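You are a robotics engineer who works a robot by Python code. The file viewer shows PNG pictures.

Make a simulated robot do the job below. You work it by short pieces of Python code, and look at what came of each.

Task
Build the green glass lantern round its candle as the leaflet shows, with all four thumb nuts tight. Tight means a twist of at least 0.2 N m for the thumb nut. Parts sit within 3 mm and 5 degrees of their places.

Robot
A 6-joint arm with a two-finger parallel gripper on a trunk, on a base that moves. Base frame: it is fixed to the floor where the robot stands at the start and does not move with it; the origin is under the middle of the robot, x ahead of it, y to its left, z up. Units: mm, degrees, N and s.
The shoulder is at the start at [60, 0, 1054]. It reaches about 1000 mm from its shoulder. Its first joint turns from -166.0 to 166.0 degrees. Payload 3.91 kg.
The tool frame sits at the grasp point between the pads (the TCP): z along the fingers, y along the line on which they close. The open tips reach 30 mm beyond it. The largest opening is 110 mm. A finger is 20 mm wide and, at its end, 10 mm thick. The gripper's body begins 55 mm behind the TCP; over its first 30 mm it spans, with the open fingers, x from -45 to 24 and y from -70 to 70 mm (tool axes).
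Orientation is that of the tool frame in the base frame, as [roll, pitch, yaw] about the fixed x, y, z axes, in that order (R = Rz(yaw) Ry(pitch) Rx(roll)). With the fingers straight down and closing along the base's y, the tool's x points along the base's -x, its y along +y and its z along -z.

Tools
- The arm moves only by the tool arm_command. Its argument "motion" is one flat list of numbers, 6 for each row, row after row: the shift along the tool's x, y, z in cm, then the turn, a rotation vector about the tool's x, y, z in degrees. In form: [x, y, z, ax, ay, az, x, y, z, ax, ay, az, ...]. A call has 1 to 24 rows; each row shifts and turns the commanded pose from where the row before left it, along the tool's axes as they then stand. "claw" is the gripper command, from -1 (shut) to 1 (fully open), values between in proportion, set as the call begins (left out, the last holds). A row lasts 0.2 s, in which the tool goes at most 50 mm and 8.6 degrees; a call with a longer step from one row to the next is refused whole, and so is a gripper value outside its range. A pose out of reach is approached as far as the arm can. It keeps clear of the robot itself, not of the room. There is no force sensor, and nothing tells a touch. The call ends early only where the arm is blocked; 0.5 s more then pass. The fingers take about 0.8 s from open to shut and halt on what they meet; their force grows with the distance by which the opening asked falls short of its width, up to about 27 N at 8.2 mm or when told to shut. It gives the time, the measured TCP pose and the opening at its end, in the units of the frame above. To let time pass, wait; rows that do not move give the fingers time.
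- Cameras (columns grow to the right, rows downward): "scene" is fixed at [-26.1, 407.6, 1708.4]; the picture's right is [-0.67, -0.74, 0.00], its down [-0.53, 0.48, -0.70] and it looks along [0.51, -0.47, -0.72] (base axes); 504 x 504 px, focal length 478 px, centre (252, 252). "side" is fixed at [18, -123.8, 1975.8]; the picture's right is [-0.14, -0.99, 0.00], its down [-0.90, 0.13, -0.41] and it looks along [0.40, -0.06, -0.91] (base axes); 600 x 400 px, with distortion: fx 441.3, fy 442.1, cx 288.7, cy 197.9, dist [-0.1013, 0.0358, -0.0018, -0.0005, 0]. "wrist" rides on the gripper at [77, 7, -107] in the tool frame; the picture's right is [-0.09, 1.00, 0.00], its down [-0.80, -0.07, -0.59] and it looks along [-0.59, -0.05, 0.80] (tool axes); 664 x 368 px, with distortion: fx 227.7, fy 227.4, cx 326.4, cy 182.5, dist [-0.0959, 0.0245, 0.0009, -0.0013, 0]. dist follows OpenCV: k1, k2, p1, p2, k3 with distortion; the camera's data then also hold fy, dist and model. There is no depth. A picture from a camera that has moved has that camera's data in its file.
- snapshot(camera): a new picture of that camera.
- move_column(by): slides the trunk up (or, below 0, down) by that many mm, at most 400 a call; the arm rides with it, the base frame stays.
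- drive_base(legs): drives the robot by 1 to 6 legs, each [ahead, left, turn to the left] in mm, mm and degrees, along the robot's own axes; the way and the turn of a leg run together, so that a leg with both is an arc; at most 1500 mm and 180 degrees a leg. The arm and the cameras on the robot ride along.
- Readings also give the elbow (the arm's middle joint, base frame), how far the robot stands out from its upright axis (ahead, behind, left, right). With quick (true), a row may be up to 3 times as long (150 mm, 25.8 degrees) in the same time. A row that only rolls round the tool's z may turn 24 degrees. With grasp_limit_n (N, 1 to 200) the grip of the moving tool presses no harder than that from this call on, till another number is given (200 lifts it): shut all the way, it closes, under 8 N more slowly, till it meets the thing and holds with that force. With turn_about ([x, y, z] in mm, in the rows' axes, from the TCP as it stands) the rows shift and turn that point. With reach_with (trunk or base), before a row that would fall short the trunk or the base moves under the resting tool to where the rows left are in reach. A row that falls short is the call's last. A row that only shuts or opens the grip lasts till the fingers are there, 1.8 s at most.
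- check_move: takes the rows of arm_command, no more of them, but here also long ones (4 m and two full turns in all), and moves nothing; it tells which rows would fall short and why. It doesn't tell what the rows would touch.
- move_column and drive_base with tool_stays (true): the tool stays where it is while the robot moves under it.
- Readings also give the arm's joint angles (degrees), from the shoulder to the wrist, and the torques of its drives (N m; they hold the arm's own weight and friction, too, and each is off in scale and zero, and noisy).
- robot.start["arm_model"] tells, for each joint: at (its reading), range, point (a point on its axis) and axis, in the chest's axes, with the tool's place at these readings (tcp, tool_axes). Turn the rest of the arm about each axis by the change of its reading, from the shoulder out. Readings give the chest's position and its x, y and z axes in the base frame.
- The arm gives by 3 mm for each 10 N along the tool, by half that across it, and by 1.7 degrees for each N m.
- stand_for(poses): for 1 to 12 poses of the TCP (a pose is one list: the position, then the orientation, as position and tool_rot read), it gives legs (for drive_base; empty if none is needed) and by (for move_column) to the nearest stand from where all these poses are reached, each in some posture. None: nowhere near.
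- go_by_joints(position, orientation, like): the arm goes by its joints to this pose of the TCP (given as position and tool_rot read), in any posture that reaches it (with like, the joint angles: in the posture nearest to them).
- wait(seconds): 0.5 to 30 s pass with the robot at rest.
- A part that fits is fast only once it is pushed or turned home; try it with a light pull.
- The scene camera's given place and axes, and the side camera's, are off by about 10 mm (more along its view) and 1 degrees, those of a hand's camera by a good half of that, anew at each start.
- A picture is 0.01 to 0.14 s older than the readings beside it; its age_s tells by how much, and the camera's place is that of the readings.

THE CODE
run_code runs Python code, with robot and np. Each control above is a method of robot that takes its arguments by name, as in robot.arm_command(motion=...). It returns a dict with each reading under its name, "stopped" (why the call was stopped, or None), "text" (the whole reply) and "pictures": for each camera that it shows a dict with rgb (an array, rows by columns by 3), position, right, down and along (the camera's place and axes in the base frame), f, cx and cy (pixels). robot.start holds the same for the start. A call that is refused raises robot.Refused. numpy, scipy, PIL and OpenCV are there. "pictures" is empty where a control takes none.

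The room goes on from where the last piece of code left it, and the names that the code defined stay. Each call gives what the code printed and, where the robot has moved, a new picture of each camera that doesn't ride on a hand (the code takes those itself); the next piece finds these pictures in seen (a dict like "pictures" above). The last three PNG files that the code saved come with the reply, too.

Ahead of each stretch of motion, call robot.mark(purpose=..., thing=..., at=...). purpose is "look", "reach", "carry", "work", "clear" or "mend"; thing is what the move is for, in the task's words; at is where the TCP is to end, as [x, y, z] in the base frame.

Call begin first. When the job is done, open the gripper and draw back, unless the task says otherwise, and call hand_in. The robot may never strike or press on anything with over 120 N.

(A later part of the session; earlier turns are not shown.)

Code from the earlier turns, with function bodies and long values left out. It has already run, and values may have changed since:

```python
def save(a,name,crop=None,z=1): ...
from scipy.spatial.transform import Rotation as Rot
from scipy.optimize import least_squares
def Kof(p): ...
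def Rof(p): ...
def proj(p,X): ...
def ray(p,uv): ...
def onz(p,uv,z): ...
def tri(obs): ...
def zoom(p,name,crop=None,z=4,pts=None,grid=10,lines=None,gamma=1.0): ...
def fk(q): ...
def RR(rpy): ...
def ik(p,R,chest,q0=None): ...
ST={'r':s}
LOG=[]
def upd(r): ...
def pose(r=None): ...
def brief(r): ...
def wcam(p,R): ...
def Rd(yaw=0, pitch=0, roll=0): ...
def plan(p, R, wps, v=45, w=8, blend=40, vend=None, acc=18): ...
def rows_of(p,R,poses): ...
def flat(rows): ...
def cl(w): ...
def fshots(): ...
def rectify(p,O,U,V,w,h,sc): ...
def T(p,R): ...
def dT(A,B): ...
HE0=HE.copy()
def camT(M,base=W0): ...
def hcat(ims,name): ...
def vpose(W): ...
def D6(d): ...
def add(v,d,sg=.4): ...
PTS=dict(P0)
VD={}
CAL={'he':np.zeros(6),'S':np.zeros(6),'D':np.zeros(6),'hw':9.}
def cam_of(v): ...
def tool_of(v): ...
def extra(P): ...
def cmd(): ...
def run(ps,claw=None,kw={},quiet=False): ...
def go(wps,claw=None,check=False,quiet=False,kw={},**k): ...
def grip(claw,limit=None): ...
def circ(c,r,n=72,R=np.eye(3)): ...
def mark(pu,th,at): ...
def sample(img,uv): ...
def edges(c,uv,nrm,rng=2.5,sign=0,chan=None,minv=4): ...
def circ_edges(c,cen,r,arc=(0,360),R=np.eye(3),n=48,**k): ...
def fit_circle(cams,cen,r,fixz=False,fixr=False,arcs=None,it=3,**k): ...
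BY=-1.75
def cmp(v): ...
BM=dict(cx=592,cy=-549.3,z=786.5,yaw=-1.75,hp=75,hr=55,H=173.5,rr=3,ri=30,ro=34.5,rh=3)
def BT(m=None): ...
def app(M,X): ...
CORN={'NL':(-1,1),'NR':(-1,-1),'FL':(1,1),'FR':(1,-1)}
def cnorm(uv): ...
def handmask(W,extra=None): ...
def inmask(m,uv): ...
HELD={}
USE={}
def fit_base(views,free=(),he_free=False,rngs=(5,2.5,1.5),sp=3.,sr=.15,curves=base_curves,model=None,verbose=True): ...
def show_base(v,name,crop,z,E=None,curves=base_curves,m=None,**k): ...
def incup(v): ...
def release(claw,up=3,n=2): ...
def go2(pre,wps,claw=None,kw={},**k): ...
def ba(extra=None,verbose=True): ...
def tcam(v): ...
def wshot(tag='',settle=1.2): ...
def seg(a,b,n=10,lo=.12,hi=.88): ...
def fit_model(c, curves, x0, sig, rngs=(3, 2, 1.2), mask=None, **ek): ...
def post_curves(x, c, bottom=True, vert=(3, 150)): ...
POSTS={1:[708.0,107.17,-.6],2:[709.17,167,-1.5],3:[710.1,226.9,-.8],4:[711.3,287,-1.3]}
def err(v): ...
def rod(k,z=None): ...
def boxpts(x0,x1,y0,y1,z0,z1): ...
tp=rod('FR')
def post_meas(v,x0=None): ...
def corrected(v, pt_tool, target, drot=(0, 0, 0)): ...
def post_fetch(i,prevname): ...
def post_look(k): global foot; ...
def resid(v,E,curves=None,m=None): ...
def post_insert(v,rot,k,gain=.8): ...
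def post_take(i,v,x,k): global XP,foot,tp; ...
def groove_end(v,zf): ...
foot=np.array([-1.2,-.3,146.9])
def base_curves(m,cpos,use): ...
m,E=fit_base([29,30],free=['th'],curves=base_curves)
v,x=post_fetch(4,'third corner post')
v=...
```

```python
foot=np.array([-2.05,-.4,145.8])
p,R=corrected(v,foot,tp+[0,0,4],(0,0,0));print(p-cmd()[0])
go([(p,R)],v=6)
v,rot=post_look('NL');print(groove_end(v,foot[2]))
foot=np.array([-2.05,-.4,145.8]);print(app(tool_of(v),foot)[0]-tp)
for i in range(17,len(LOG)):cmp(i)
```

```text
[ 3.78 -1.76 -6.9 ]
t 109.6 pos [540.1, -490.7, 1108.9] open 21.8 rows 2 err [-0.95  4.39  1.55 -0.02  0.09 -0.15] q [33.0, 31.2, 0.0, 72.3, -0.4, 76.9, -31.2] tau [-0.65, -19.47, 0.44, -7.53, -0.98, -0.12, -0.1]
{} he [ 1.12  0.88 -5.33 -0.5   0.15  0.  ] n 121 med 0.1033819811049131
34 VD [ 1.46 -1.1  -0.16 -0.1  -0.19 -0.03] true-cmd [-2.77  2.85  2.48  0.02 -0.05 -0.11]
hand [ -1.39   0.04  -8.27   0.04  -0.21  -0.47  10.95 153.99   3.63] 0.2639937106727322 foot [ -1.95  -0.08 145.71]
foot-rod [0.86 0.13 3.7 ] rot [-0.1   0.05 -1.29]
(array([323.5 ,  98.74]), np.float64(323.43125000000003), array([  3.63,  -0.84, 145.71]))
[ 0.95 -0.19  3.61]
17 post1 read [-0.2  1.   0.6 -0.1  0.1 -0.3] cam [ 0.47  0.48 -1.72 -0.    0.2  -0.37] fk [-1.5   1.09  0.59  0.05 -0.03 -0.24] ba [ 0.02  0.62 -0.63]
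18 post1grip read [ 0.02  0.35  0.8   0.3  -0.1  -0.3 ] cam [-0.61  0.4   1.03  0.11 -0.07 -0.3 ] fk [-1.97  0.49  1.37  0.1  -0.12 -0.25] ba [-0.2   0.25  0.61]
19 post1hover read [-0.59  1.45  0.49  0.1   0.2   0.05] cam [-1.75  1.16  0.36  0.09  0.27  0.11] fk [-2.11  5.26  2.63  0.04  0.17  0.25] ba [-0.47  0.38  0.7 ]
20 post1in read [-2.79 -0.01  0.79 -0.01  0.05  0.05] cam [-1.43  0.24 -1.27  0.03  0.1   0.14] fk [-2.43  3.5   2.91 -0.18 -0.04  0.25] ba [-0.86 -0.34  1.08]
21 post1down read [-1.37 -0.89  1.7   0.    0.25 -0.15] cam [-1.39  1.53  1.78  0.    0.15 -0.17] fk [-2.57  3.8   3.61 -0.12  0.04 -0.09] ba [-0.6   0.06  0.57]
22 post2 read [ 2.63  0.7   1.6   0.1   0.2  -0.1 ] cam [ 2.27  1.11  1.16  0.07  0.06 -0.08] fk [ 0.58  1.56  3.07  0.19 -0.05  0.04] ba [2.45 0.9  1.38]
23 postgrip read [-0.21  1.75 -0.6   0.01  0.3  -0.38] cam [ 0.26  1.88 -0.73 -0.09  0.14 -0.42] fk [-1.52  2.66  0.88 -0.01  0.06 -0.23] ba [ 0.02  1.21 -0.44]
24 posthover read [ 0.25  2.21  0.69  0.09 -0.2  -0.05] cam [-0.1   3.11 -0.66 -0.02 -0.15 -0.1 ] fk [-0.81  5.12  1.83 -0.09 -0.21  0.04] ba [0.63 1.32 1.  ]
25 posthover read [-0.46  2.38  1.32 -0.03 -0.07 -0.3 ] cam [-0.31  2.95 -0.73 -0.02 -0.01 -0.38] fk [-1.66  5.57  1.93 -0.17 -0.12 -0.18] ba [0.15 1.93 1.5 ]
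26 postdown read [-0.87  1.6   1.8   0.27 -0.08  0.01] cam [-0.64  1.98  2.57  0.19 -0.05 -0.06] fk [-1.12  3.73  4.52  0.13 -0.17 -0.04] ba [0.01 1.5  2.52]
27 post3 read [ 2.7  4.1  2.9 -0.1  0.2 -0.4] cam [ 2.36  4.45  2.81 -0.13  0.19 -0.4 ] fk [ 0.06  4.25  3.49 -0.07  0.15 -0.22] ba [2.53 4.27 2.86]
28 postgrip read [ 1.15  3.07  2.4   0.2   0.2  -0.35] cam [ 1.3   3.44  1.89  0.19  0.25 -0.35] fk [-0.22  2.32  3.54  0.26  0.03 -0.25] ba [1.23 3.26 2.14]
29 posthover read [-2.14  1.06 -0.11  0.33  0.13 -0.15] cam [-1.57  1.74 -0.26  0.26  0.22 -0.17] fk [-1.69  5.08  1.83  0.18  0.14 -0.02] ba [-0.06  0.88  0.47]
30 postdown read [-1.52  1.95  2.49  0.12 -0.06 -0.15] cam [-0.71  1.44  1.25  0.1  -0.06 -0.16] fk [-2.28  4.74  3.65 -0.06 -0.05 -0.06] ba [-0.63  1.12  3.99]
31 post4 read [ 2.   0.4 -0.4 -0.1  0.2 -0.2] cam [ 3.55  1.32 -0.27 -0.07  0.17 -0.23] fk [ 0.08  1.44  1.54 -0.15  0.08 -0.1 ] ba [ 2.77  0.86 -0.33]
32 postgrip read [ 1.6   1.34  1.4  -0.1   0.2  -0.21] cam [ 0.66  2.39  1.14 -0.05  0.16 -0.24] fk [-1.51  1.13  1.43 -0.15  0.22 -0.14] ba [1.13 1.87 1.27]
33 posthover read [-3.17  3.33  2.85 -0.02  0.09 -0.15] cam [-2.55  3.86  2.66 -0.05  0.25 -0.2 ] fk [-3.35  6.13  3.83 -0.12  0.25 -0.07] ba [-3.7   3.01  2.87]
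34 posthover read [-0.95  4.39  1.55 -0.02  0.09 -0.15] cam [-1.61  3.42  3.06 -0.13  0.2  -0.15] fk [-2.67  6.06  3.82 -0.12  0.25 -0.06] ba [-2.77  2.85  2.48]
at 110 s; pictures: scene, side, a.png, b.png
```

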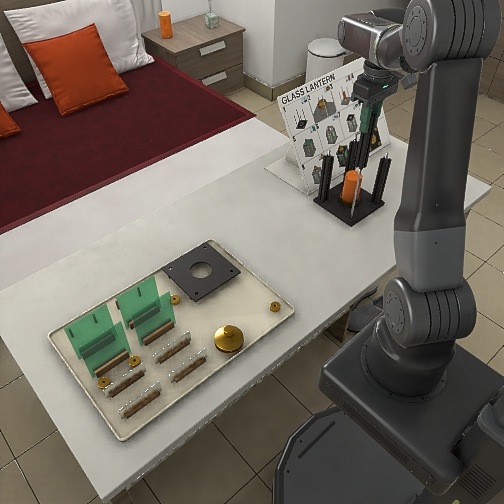

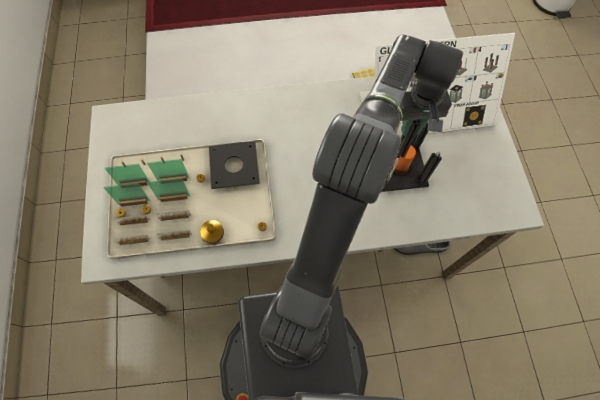

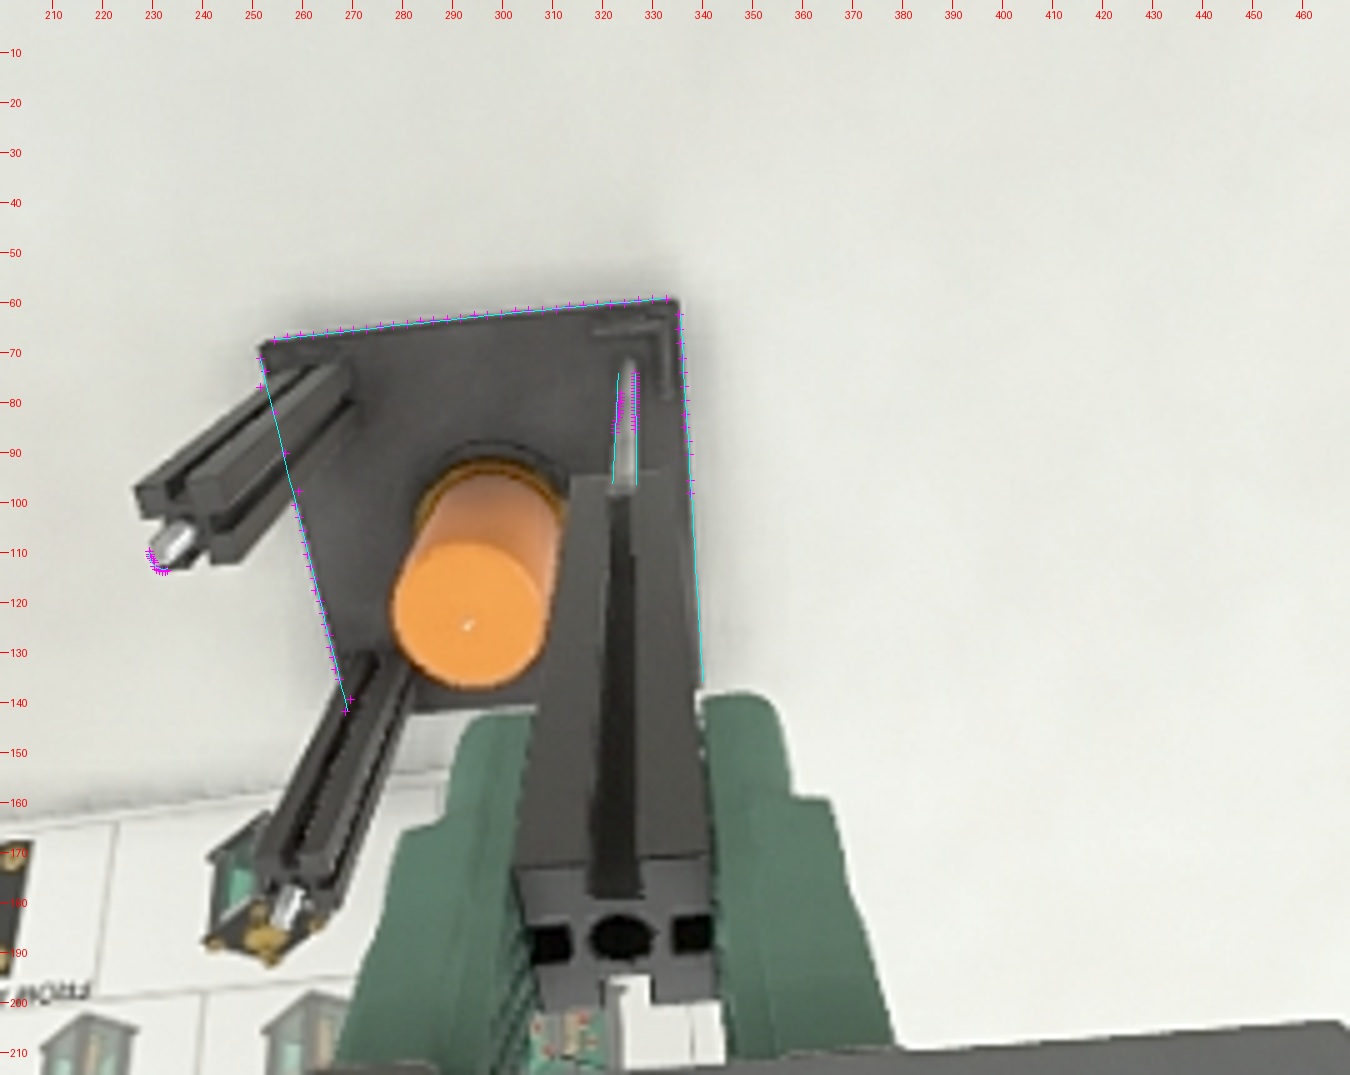

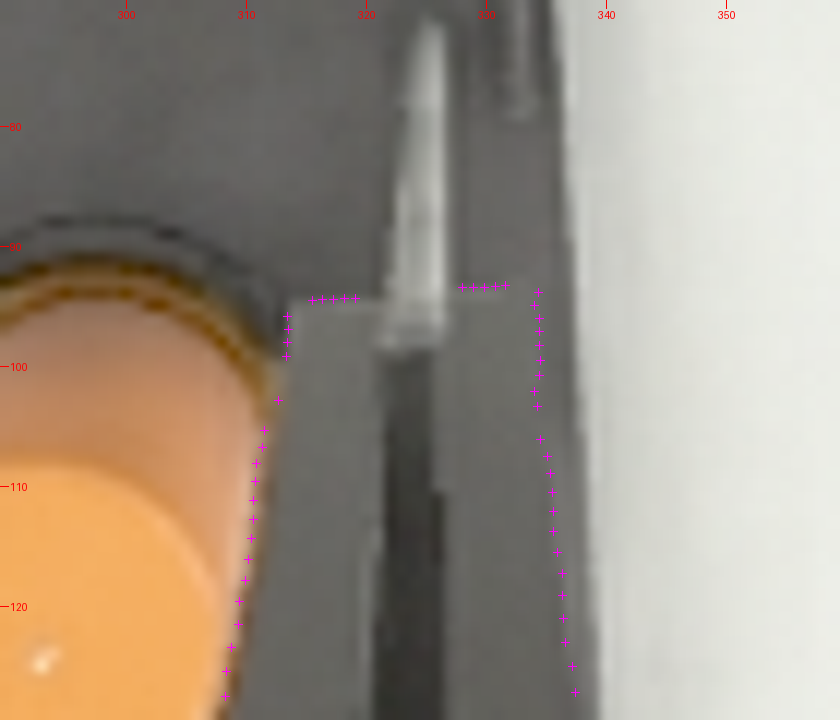

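```python
sv=VD[v].copy()
USE[v]=[u for u in USE[v] if u!='tNR']
m,E=fit_base([v],curves=base_curves,rngs=(2,1.5,1.2));print(resid(v,E),app(tool_of(v),foot)[0]-tp)
c=cam_of(v)
for k in ('NR','FR'):
    x,res,pts=fit_model(c,post_curves,np.r_[rod(k,154),0,0,BY,10.93,154,3.55],[2,2,.1,.1,.1,2,.02,.1,.01],rngs=(2,1.2,1));print(k,x[:3]-rod(k,154),x[3:6],res)
hcat([show_base(v,None,(218,90,258,122),16,None,curves=base_curves),zoom(LOG[v],None,(218,90,258,122),16)],'a.png')
```

```text
{} he [ 1.12  0.88 -5.33 -0.5   0.15  0.  ] n 111 med 0.08877742053208099
34 VD [ 0.21 -0.95  0.01 -0.06  0.02 -0.05] true-cmd [-1.52  2.96  2.3  -0.01  0.16 -0.1 ]
{'eN': (30, -0.02), 'eF': (4, 0.36), 'eL': (13, 0.14), 'eR': (22, -0.01), 'rNL+': (18, 0.04), 'rNL-': (12, -0.67)} [ 1.66 -0.16  3.43]
NR [-0.79  0.34 -0.01] [-0.02 -0.13 -2.01] 0.1853483347203131
FR [-0.22 -0.17 -0.  ] [ 0.05  0.01 -1.99] 0.1274516131465453
at 110 s; pictures: a.png
```

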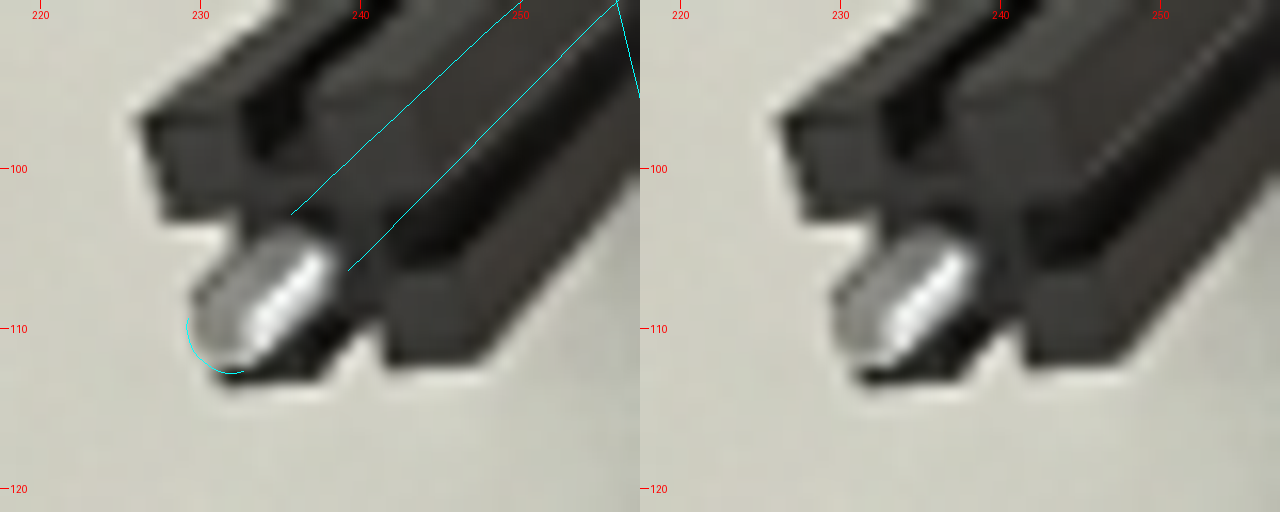

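```python
foot=np.array([-2.3,-.4,145.8])
ok=post_insert(v,np.array([0,0,BY]),'NL',gain=.95)
```

```text
t 110.6 pos [538.4, -491.1, 1099.4] open 21.8 rows 3 err [-0.84  3.83  1.48 -0.01  0.19 -0.15] q [33.0, 31.6, 0.0, 73.4, -0.4, 75.4, -31.2] tau [-1.11, -19.45, 0.6, -7.89, -1.01, 0.01, -0.06]
t 112.8 pos [537.9, -492.2, 933.8] open 21.9 rows 10 err [-1.34  2.73  3.8  -0.02  0.09 -0.15] q [33.2, 44.0, 0.0, 83.7, -0.4, 52.6, -31.2] tau [-0.83, -20.56, 0.49, -4.73, -0.74, -0.08, -0.05]
{} he [ 1.12  0.88 -5.33 -0.5   0.15  0.  ] n 75 med 0.09589450132145987
35 VD [-0.33 -0.57 -0.17  0.01  0.   -0.03] true-cmd [-1.06  2.2   3.42 -0.04  0.15 -0.12]
foot-rodfoot [ 0.59 -0.85 -0.08] {'eN': (30, 0.0), 'eL': (11, -0.0), 'eR': (22, -0.04)}
at 113 s; pictures: scene, side, a.png
```

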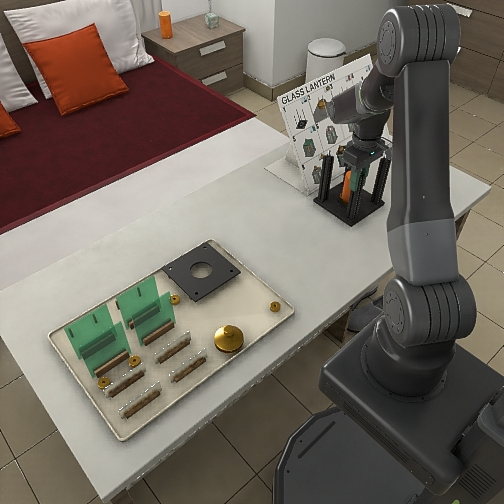

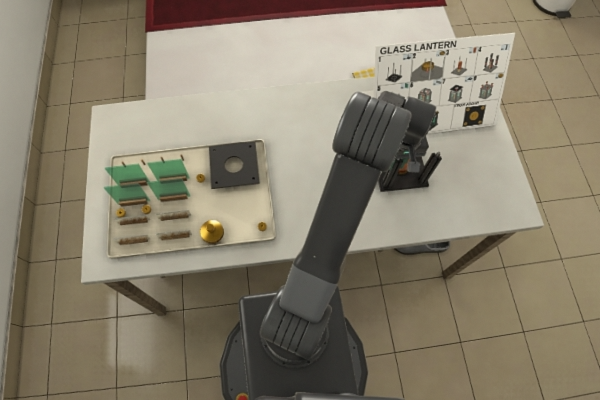

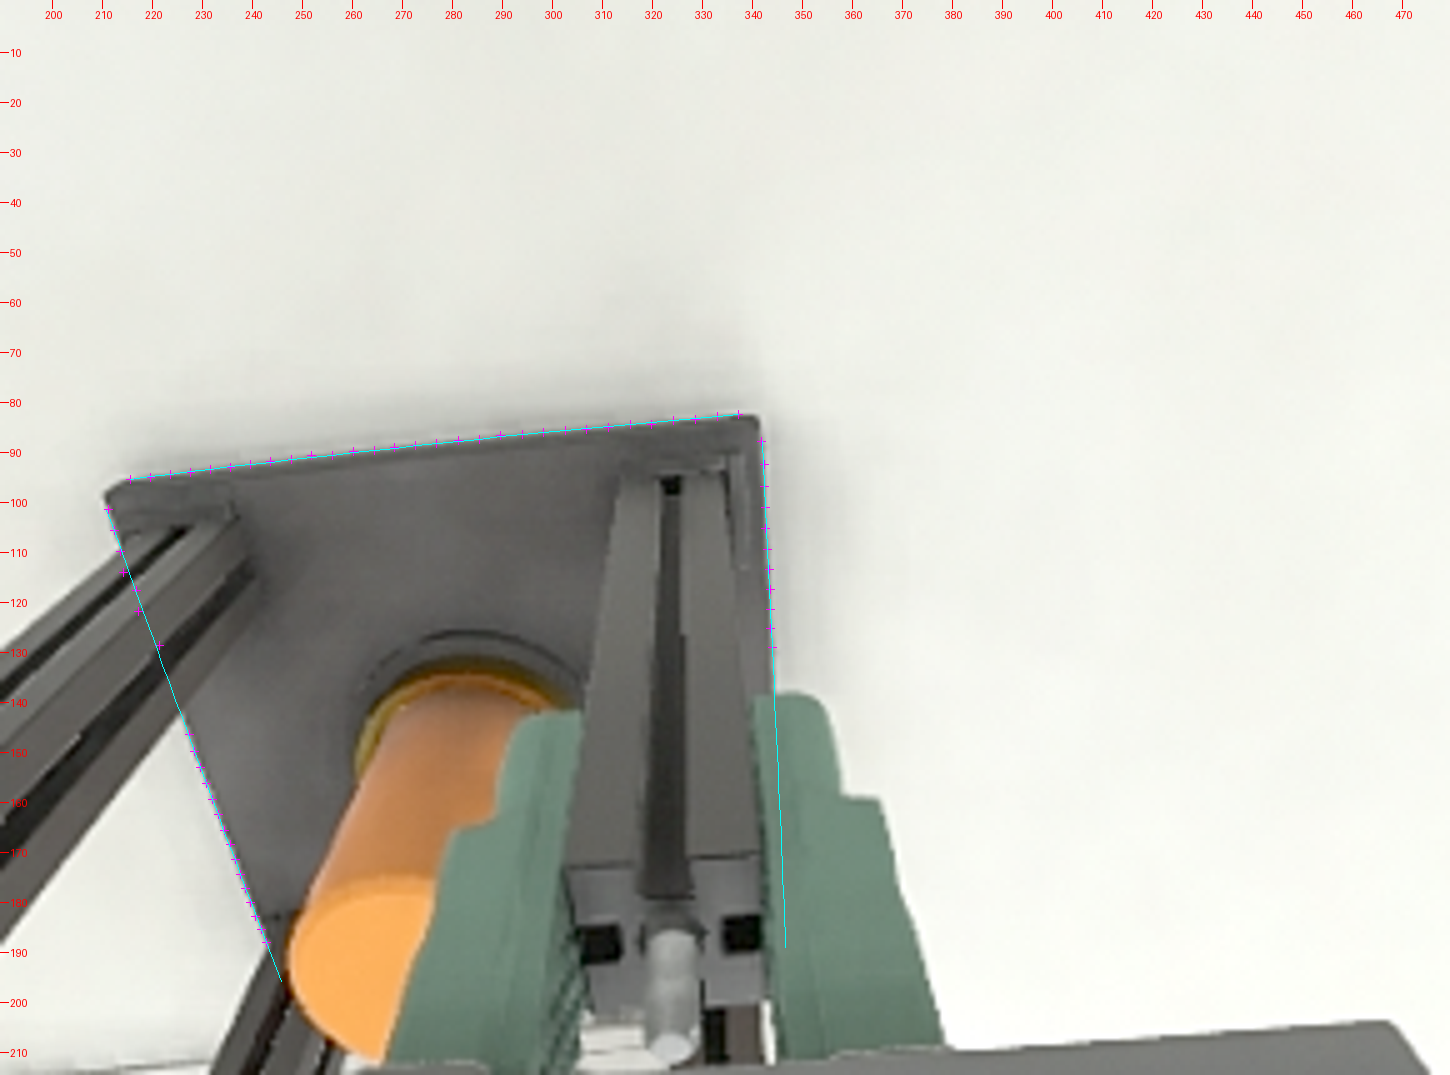

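```python
def resync(d):
    C=ST['cmd'];C=T(C[:3,3]+d[:3],Rot.from_rotvec(np.radians(d[3:6])).as_matrix()@C[:3,:3]);ST['cmd']=C
resync(np.array([-1.2,2.2,1.3,0,.12,-.18]))
p,R=cmd()
mark('clear','fourth corner post',[p[0],p[1],1005])
go2([(p+[0,0,1.5],R)]*2,[([p[0],p[1],1005],None)],claw=cl(36))
mark('reach','first green pane',[643.8,138,900])
go([([p[0]+15,p[1]+110,1020],Rd(10),80),([640,100,1000],Rd(88.5),45),([643.8,138,958],None)],claw=cl(30))
v=wshot('paneA');cmp(v);c=cam_of(v)
zoom(c,'a.png',(130,0,560,215),3.5,pts=proj(c,[PTS[k] for k in ['paneA_r','paneA_l','paneB_r','paneB_l','paneC_r','nutB','nutC']]))
zoom(c,'b.png',(280,30,370,205),7,grid=5)
```

```text
t 114.4 pos [536.7, -491.5, 1006.9] open 35.9 rows 6 err [-1.34  1.23  1.9  -0.02 -0.03  0.03] q [33.1, 37.6, 0.0, 80.5, -0.4, 62.2, -31.3] tau [-0.34, -19.64, 0.37, -6.59, -0.81, 0.04, -0.11]
t 118.9 pos [642.3, 140.2, 957.5] open 29.8 rows 17 err [-1.5  2.2 -0.5 -0.1  0.  -0. ] q [-36.7, 47.6, 0.0, 71.1, 0.1, 61.2, -51.9] tau [-0.65, -23.18, 0.53, -6.23, -0.74, -0.08, -0.11]
36 paneA read [-1.5  2.2 -0.5 -0.1  0.  -0. ] cam [ 0.61  1.7  -0.53  0.09 -0.01 -0.01] fk [-2.42  2.33  0.8   0.05 -0.02  0.05] ba [-0.3   1.3  -0.34]
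at 119 s; pictures: scene, side, a.png, b.png
```

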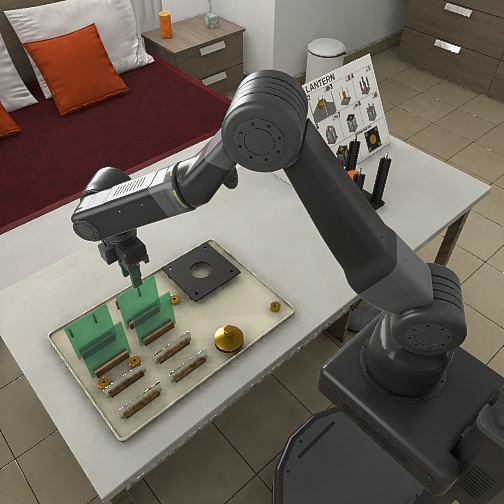

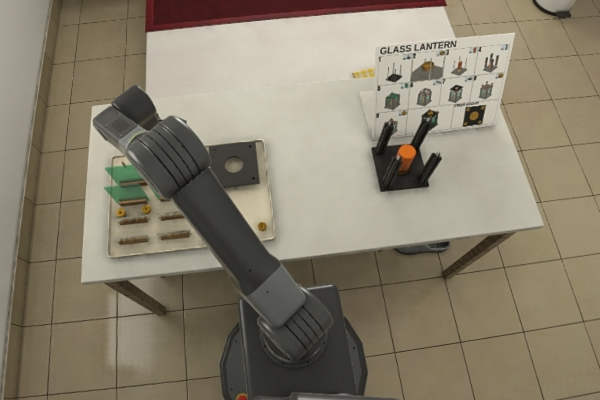

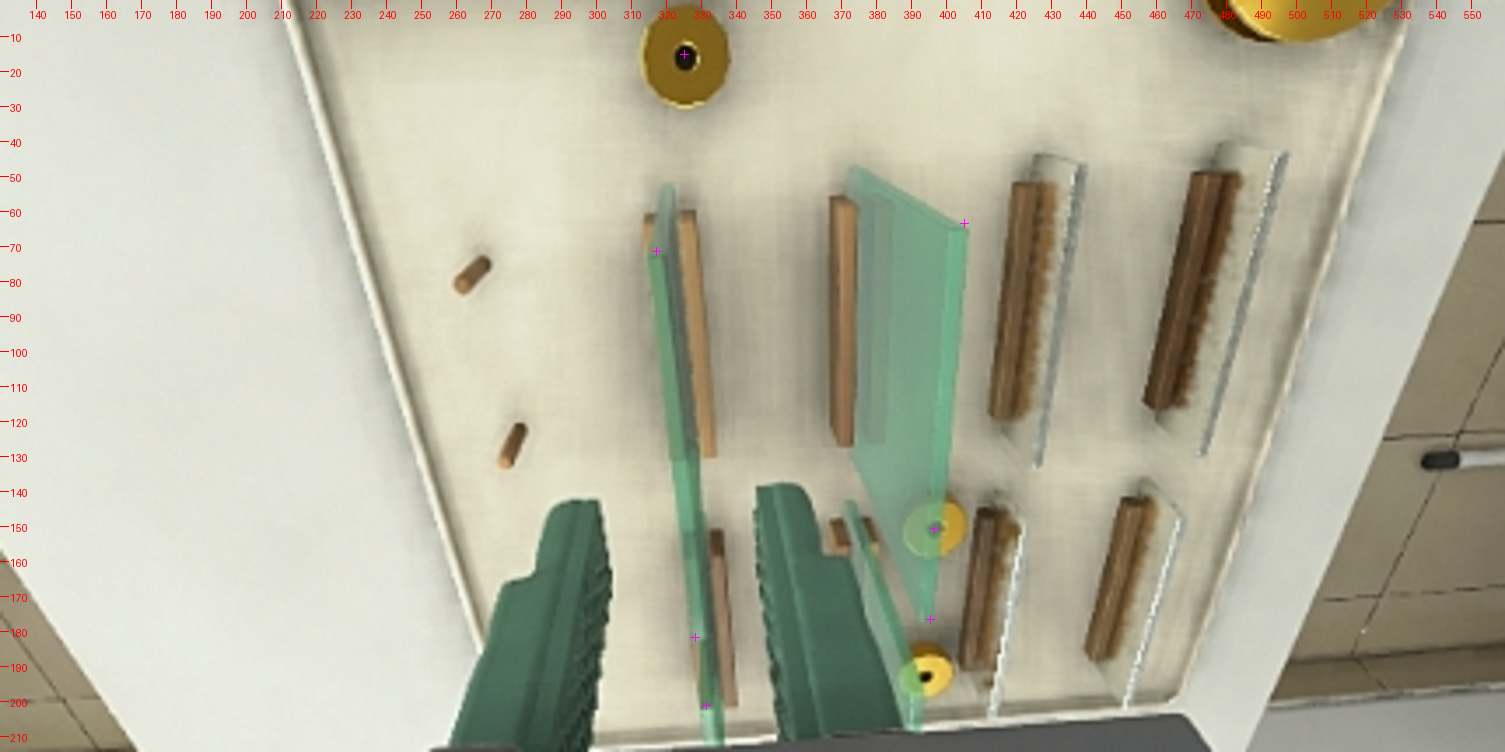

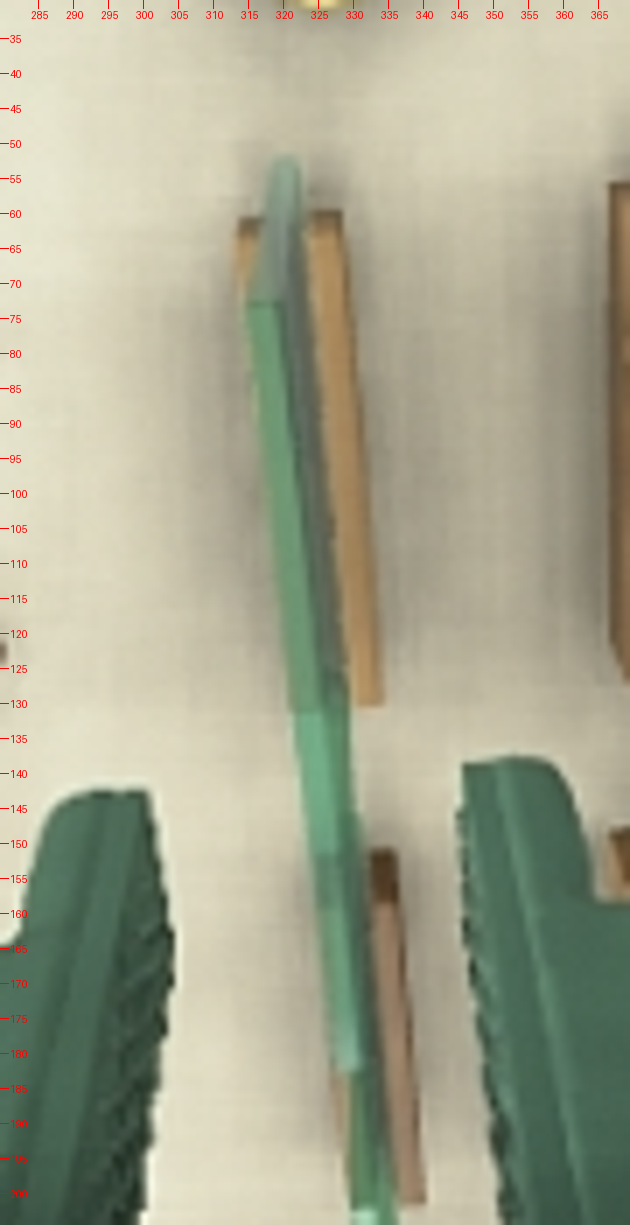

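```python
add(36,{'paneA_r':(317.0,72.6),'paneA_l':(329.2,182.3),'paneC_r':(331.8,202.5),'paneB_r':(403.8,65.5),'paneB_l':(393.8,177.2),'nutB':(325.2,16.1),'nutC':(396.6,150.4),'nutD':(394.1,192.9),'paneA_rb':(320.3,51.8),'paneB_rb':(373.2,46.7)})
VDs={k:x.copy() for k,x in VD.items()}
sd=ba(extra)
for k in sd:
    if k.startswith('pane') or k.startswith('nut'):print(k,PTS[k],sd[k])
print(tool_of(36)[:3,3])
```

```text
cost 39.32692993032896 519 he [ 1.2   0.79 -5.38 -0.53  0.13  0.02] sd he [0.42 0.41 0.52 0.14 0.13 0.1 ]
HE pos [  79.49    8.38 -111.65]
0 leaf true-read [-0.98  0.12 -0.62  0.02  0.14 -0.03] true-cmd [-0.77 -1.26 -0.61  0.12  0.18  0.04]
1 base1 true-read [-0.1   0.75 -0.01 -0.02 -0.03  0.01] true-cmd [-0.24  0.48 -0.14 -0.04  0.02  0.08]
2 tray1 true-read [-1.02  0.37  0.07  0.03  0.   -0.02] true-cmd [-1.6   1.79 -0.12  0.   -0.28 -0.24]
3 tray2 true-read [ 0.18 -0.67 -0.19 -0.01 -0.03  0.05] true-cmd [ 0.67 -0.44  0.09 -0.04  0.04  0.1 ]
4 cup3 true-read [ 0.59 -1.3   0.08  0.02 -0.05  0.02] true-cmd [ 0.38  1.21  0.39  0.09 -0.14 -0.25]
6 base2 true-read [ 0.62 -0.95  0.35 -0.   -0.07 -0.03] true-cmd [-0.84  2.14  1.16 -0.03 -0.01  0.1 ]
7 base3 true-read [ 1.07 -0.63 -0.25 -0.   -0.02 -0.01] true-cmd [-0.05  2.05  1.25 -0.02  0.01  0.13]
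9 cupdone true-read [-0.21  0.69  0.17  0.04  0.04  0.04] true-cmd [ 0.34  1.09  1.11  0.02  0.05 -0.41]
10 candle1 true-read [0.23 2.03 0.17 0.   0.06 0.05] true-cmd [ 0.88  3.12  0.99 -0.05  0.03 -0.37]
17 post1 true-read [-0.32  0.41  0.01  0.01 -0.   -0.01] true-cmd [-0.22  0.9  -0.37 -0.04  0.15 -0.34]
36 paneA true-read [-0.02 -0.47 -0.18  0.02  0.02 -0.09] true-cmd [-0.32  0.83 -0.53  0.02  0.02 -0.1 ]
nutA [ 454.99 -107.36  797.38] [0.68 0.83 1.07]
nutB [632.92  56.52 797.38] [0.77 0.69 1.05]
nutC [553.93 220.   797.4 ] [0.81 1.03 1.05]
nutD [552.92 295.83 797.41] [0.95 1.26 1.07]
paneA_r [642.39  90.52 900.71] [0.73 0.68 0.99]
paneA_l [644.67 185.95 900.77] [0.79 0.89 0.98]
paneB_r [582.53  91.94 900.57] [0.75 0.72 0.99]
paneB_l [584.53 187.18 900.48] [0.82 1.   0.99]
paneC_r [644.53 210.39 900.94] [0.8  0.97 0.99]
paneC_l [645.87 305.72 900.67] [0.94 1.3  0.97]
paneD_r [585.04 211.63 900.74] [0.96 1.14 0.97]
paneD_l [585.72 306.99 900.38] [1.04 1.39 0.97]
paneD_lb [584.11 307.46 785.99] [3.07 1.55 4.78]
paneD_rb [582.83 211.72 786.17] [2.96 1.43 4.6 ]
paneB_rb [582.8   91.86 782.74] [0.77 0.77 1.23]
paneA_rb [642.25  90.53 784.17] [0.89 0.82 1.51]
[643.48 138.83 957.47]
at 119 s; pictures: none, as the robot has not moved
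```

```python
def pane_curves(x,c):
    # x: top centre(3), rotvec(3), half width, height, half thickness ; local x along width, z up
    Mx=T(x[:3],Rot.from_rotvec(np.radians(x[3:6])).as_matrix()@c['Rref']);w,H,t=x[6:9];cl_=app(np.linalg.inv(Mx),c['position'])[0]
    sx=np.sign(cl_[0]);sy=np.sign(cl_[1]);o={}
    o['topA']=seg([sx*w,-sy*t,0],[-sx*w,-sy*t,0],30,.04,.96)
    o['vA']=seg([sx*w,-sy*t,0],[sx*w,-sy*t,-H],14,.1,.9)
    o['botB']=seg([sx*w,sy*t,-H],[-sx*w,sy*t,-H],24,.04,.96)
    o['endb']=seg([sx*w,-t,-H],[sx*w,t,-H],3,.35,.65)
    o['endt']=seg([sx*w,-t,0],[sx*w,t,0],4,.3,.7)
    o['topB']=seg([sx*w,sy*t,0],[-sx*w,sy*t,0],30,.04,.96)
    o['vB']=seg([sx*w,sy*t,0],[sx*w,sy*t,-H],14,.1,.9)
    return {k:app(Mx,X) for k,X in o.items()}
e=err(36);tg=np.array([643.53,138.25,900.5])-e[:3]*[1,1,0]
go([(tg+[0,0,35],Rd(90-1.37-e[5]),10),(tg,None)],v=22,claw=cl(20))
grip(-1,22)
v=wshot('paneAgrip');cmp(v);tc=tcam(v);tc['Rref']=np.diag([-1.,1,-1])
x0=np.r_[0,0,0,0,0,0,47.7,119,2]
zoom(tc,'a.png',(280,45,370,215),7,grid=5,lines=[proj(tc,X) for X in pane_curves(x0,tc).values()])
zoom(tc,'b.png',(280,45,370,215),7,grid=5)
```

```text
t 120.1 pos [641.8, 138.6, 901.2] open 19.9 rows 4 err [-2.05  1.18  0.7   0.    0.2  -0.23] q [-36.6, 52.5, 0.0, 72.9, 0.1, 54.6, -52.0] tau [-0.11, -24.3, 0.5, -5.86, -0.72, -0.13, -0.11]
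t 121.3 pos [642.1, 138.6, 901.4] open 3.6 rows 1 err [-1.75  1.18  0.9  -0.19  0.4  -0.23] q [-36.6, 52.7, 0.0, 72.6, 0.1, 55.1, -52.1] tau [-0.78, -23.7, 0.48, -6.32, -0.75, -0.26, -0.07]
37 paneAgrip read [-1.75  1.18  0.9  -0.19  0.4  -0.23] cam [ 0.19  0.84 -1.13 -0.25  0.33 -0.28] fk [-2.53  1.51 -0.31 -0.25  0.38 -0.09] ba [-0.52  0.67 -0.08]
at 121 s; pictures: scene, side, a.png, b.png
```

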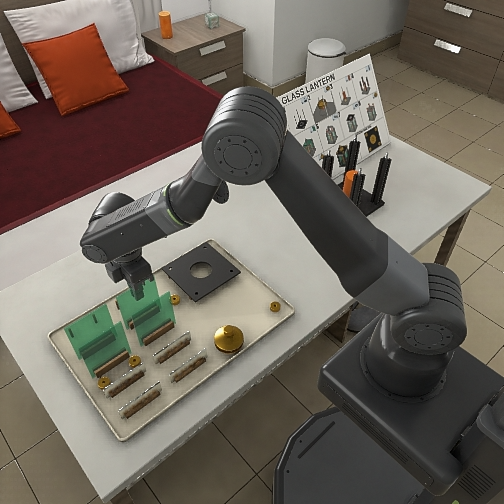

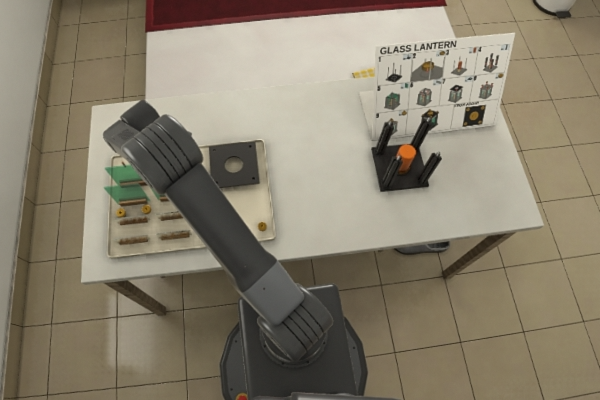

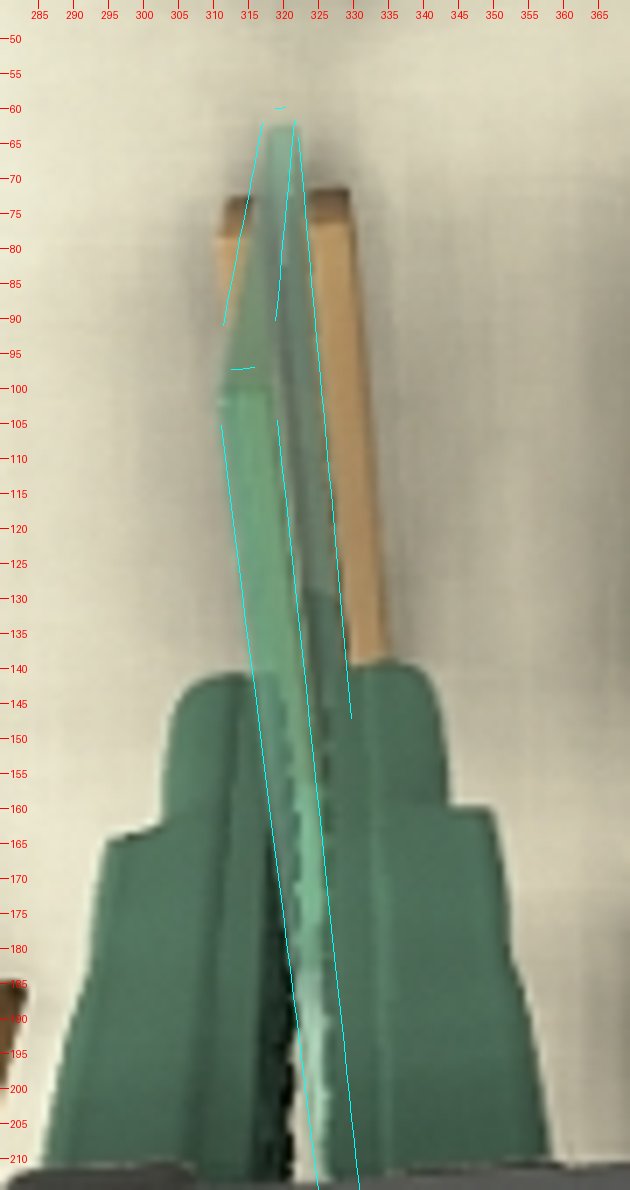

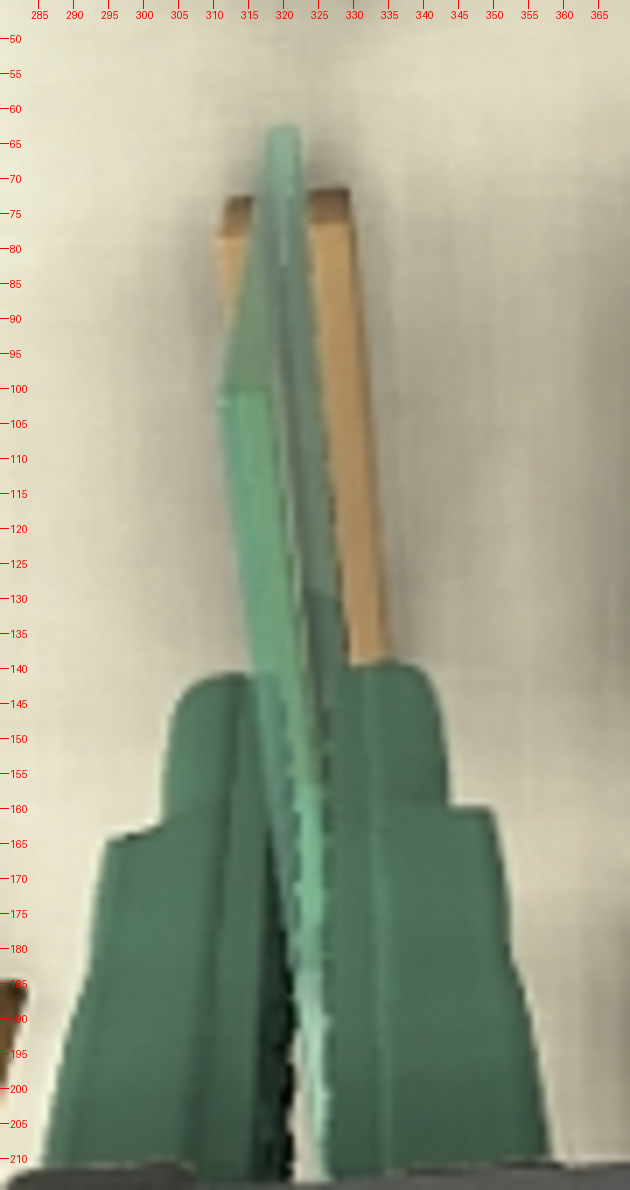

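```python
GW=2.7;GD=5.;PHS=10.93;PLEN=154.
for k in CORN: BM.update({k+'x':0.,k+'y':0.,k+'a':0.})
def postT(m,k):
    sx,sy=CORN[k];return BT(m)@T([sx*55+m[k+'x'],sy*55+m[k+'y'],PLEN+m.get('dl',0)],Rot.from_euler('z',m[k+'a'],degrees=True).as_matrix())
def hit_box(Mx,lo,hi,o,X):
    Mi=np.linalg.inv(Mx);a=app(Mi,o)[0];d=app(Mi,X)-a;d=np.where(np.abs(d)<1e-9,1e-9,d)
    t0=(np.array(lo)-a)/d;t1=(np.array(hi)-a)/d;tn=np.minimum(t0,t1).max(1);tf=np.maximum(t0,t1).min(1)
    return (tn<tf)&(tn<1-.8/np.linalg.norm(d,axis=1))&(tf>0)
OCC=[]  # extra boxes in base-model frame
def visible(m,o,X):
    h=np.zeros(len(X),bool);g=GW+.1;e=PHS-.1
    for k in CORN:
        Mx=postT(m,k)
        for a in (1,-1):
            for b in (1,-1): h|=hit_box(Mx,[min(a*g,a*e),min(b*g,b*e),-PLEN],[max(a*g,a*e),max(b*g,b*e),-.1],o,X)
        h|=hit_box(Mx,[-5.8,-5.8,-PLEN],[5.8,5.8,-.1],o,X)|hit_box(Mx,[-4,-4,0.1],[4,4,20],o,X)
    for a in (0,30,60):h|=hit_box(BT(m)@D6([0,0,0,0,0,a]),[-25,-13,0],[25,13,95],o,X)|hit_box(BT(m)@D6([0,0,0,0,0,a+90]),[-25,-13,0],[25,13,95],o,X)
    for lo,hi in OCC:h|=hit_box(BT(m),lo,hi,o,X)
    return ~h
def lant_curves(m,cpos,use,fine=True):
    out=base_curves(m,cpos,['eN','eF','eL','eR'])
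    h=PHS;g=GW;d=PHS-GD
    for k in CORN:
        if use is not None and not any(u.startswith('p'+k) for u in use):continue
        Mx=postT(m,k);cl_=app(np.linalg.inv(Mx),cpos)[0]
        for q in range(4):
            Rq=D6([0,0,0,0,0,90*q]);Mq=Mx@Rq;cq=app(Rq.T,cl_)[0]
            for s2 in (1,-1):
                if cq[0]<h:out[f'p{k}o{q}{s2}']=app(Mq,seg([h,s2*g,0],[h,s2*h,0],4,.25,.75))
                if fine and s2*cq[1]>g:out[f'p{k}g{q}{s2}']=app(Mq,seg([d,s2*g,0],[h,s2*g,0],3,.3,.7))
        cs=np.array([[h,h],[h,-h],[-h,-h],[-h,h]]);dd=-cl_[:2];an=[np.arctan2(dd[0]*(q-cl_[:2])[1]-dd[1]*(q-cl_[:2])[0],np.dot(dd,q-cl_[:2])) for q in cs]
        for nm,j in (('v0',np.argmin(an)),('v1',np.argmax(an))):out[f'p{k}{nm}']=app(Mx,seg([*cs[j],-4],[*cs[j],-110],14,0,1))
    return {k:x for k,x in out.items() if use is None or k in use}
PFREE=[k+a for k in CORN for a in 'xya']
def fit_lant(views,free=PFREE,rngs=(4,2,1.2,1),curves=lant_curves,sp=2.,sr=.1,sig={},verbose=True,minv=18):
    m0=dict(BM);free=list(free);nf=len(free)
    sg=np.array([sig.get(k,.6 if k[-1]=='a' else .4) for k in free])
    x=np.r_[[m0[k] for k in free],np.ravel([VD.get(v,np.zeros(6)) for v in views])];xp=np.array([0 if k in PFREE else m0[k] for k in free])
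    VP={v:vpose(LOG[v]) for v in views};MK={v:handmask(LOG[v],HELD.get(v)) for v in views};he=HE0@D6(CAL['he'])
    def un(x):
        m=dict(m0);m.update(zip(free,x[:nf]))
        return m,{v:camT(VP[v]@D6(x[nf+6*i:nf+6+6*i])@he,LOG[v]) for i,v in enumerate(views)}
    for rng in rngs:
        m,cs=un(x);E={};CP={v:c['position'] for v,c in cs.items()}
        for v,c in cs.items():
            E[v]={}
            for k,X in curves(m,c['position'],None,fine=rng<1.5).items():
                Xc=(X-c['position'])@Rof(c)
                if (Xc[:,2]<10).any() or (np.linalg.norm(Xc[:,:2],axis=1)/Xc[:,2]>2).any():continue
                uv=proj(c,X);n=cnorm(uv);e,ok=edges(c,uv,n,rng=rng,minv=minv);ok&=inmask(MK[v],uv)&visible(m,c['position'],X)
                if ok.sum()>1:E[v][k]=(e,n,ok)
        def f(x):
            m,cs=un(x);o=[]
            for v,c in cs.items():
                cu=curves(m,CP[v],set(E[v].keys()));ks=[k for k in E[v] if k in cu]
                uv=proj(c,np.concatenate([cu[k] if k in cu else X0[v][k] for k in E[v]]))
                o.append(((uv-EE[v][0])*EE[v][1]).sum(1)[EE[v][2]]/.45)
            d=np.concatenate(o);d=np.sign(d)*np.sqrt(np.log1p(d*d))
            return np.r_[d,(x[:nf]-xp)/sg,x[nf:]/np.tile([sp,sp,sp/2.5,sr,sr,sr],len(views))]
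        EE={v:[np.concatenate([t[i] for t in E[v].values()]) for i in range(3)] for v in views};X0={v:curves(m,CP[v],None) for v in views}
        r=least_squares(f,x,max_nfev=8);x=r.x
    m,cs=un(x)
    for i,v in enumerate(views):VD[v]=x[nf+6*i:nf+6+6*i]
    if verbose:
        print({k:round(float(m[k]),2) for k in free},'n',len(r.fun),'med',round(np.median(np.abs(r.fun))*.45,3))
        for v in views:print(v,'VD',VD[v],'true-cmd',dT(tool_of(v),LOG[v]['cmd']))
    return m,E
SIDE={'L':((0,55),0),'R':((0,-55),0),'N':((-55,0),90),'F':((55,0),90)}
def side_pt(k,z): return app(BT(),[*SIDE[k][0],z])[0]
mark('carry','first green pane',side_pt('L',119))
p,R=cmd();hov=side_pt('L',179+118)+[-1.8,-.5,0]
go([(p+[0,0,70],None,35),([635,-40,1040],None,80),([hov[0]+3,hov[1]+70,hov[2]+15],Rd(BY),35),(hov,None)])
v=wshot('paneAhover');HELD[v]=[boxpts(-51,49,-3,3,-1,121)]
m,E=fit_lant([v])
show_base(v,'a.png',(150,0,400,215),5.5,E,gamma=.7,curves=lant_curves,m=m)
zoom(LOG[v],'b.png',(290,30,360,150),10,gamma=.7,grid=5)
```

```text
t 126.6 pos [590.2, -492.8, 1082.2] open 3.6 rows 21 err [-1.68  2.03 -2.48  0.1  -0.    0.25] q [30.4, 37.5, 0.0, 66.6, 0.1, 75.9, -29.0] tau [-0.73, -21.77, 0.48, -7.89, -0.95, -0.05, -0.07]
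{'NLx': -0.36, 'NLy': -0.1, 'NLa': -0.32, 'NRx': -0.41, 'NRy': 0.33, 'NRa': 0.31, 'FLx': -0.0, 'FLy': 0.01, 'FLa': -0.01, 'FRx': -0.29, 'FRy': 0.15, 'FRa': -0.18} n 249 med 0.106
38 VD [-1.1  -1.84 -0.88 -0.08  0.1  -0.  ] true-cmd [-0.12  0.33 -0.72  0.21  0.07  0.26]
at 127 s; pictures: scene, side, a.png, b.png
```

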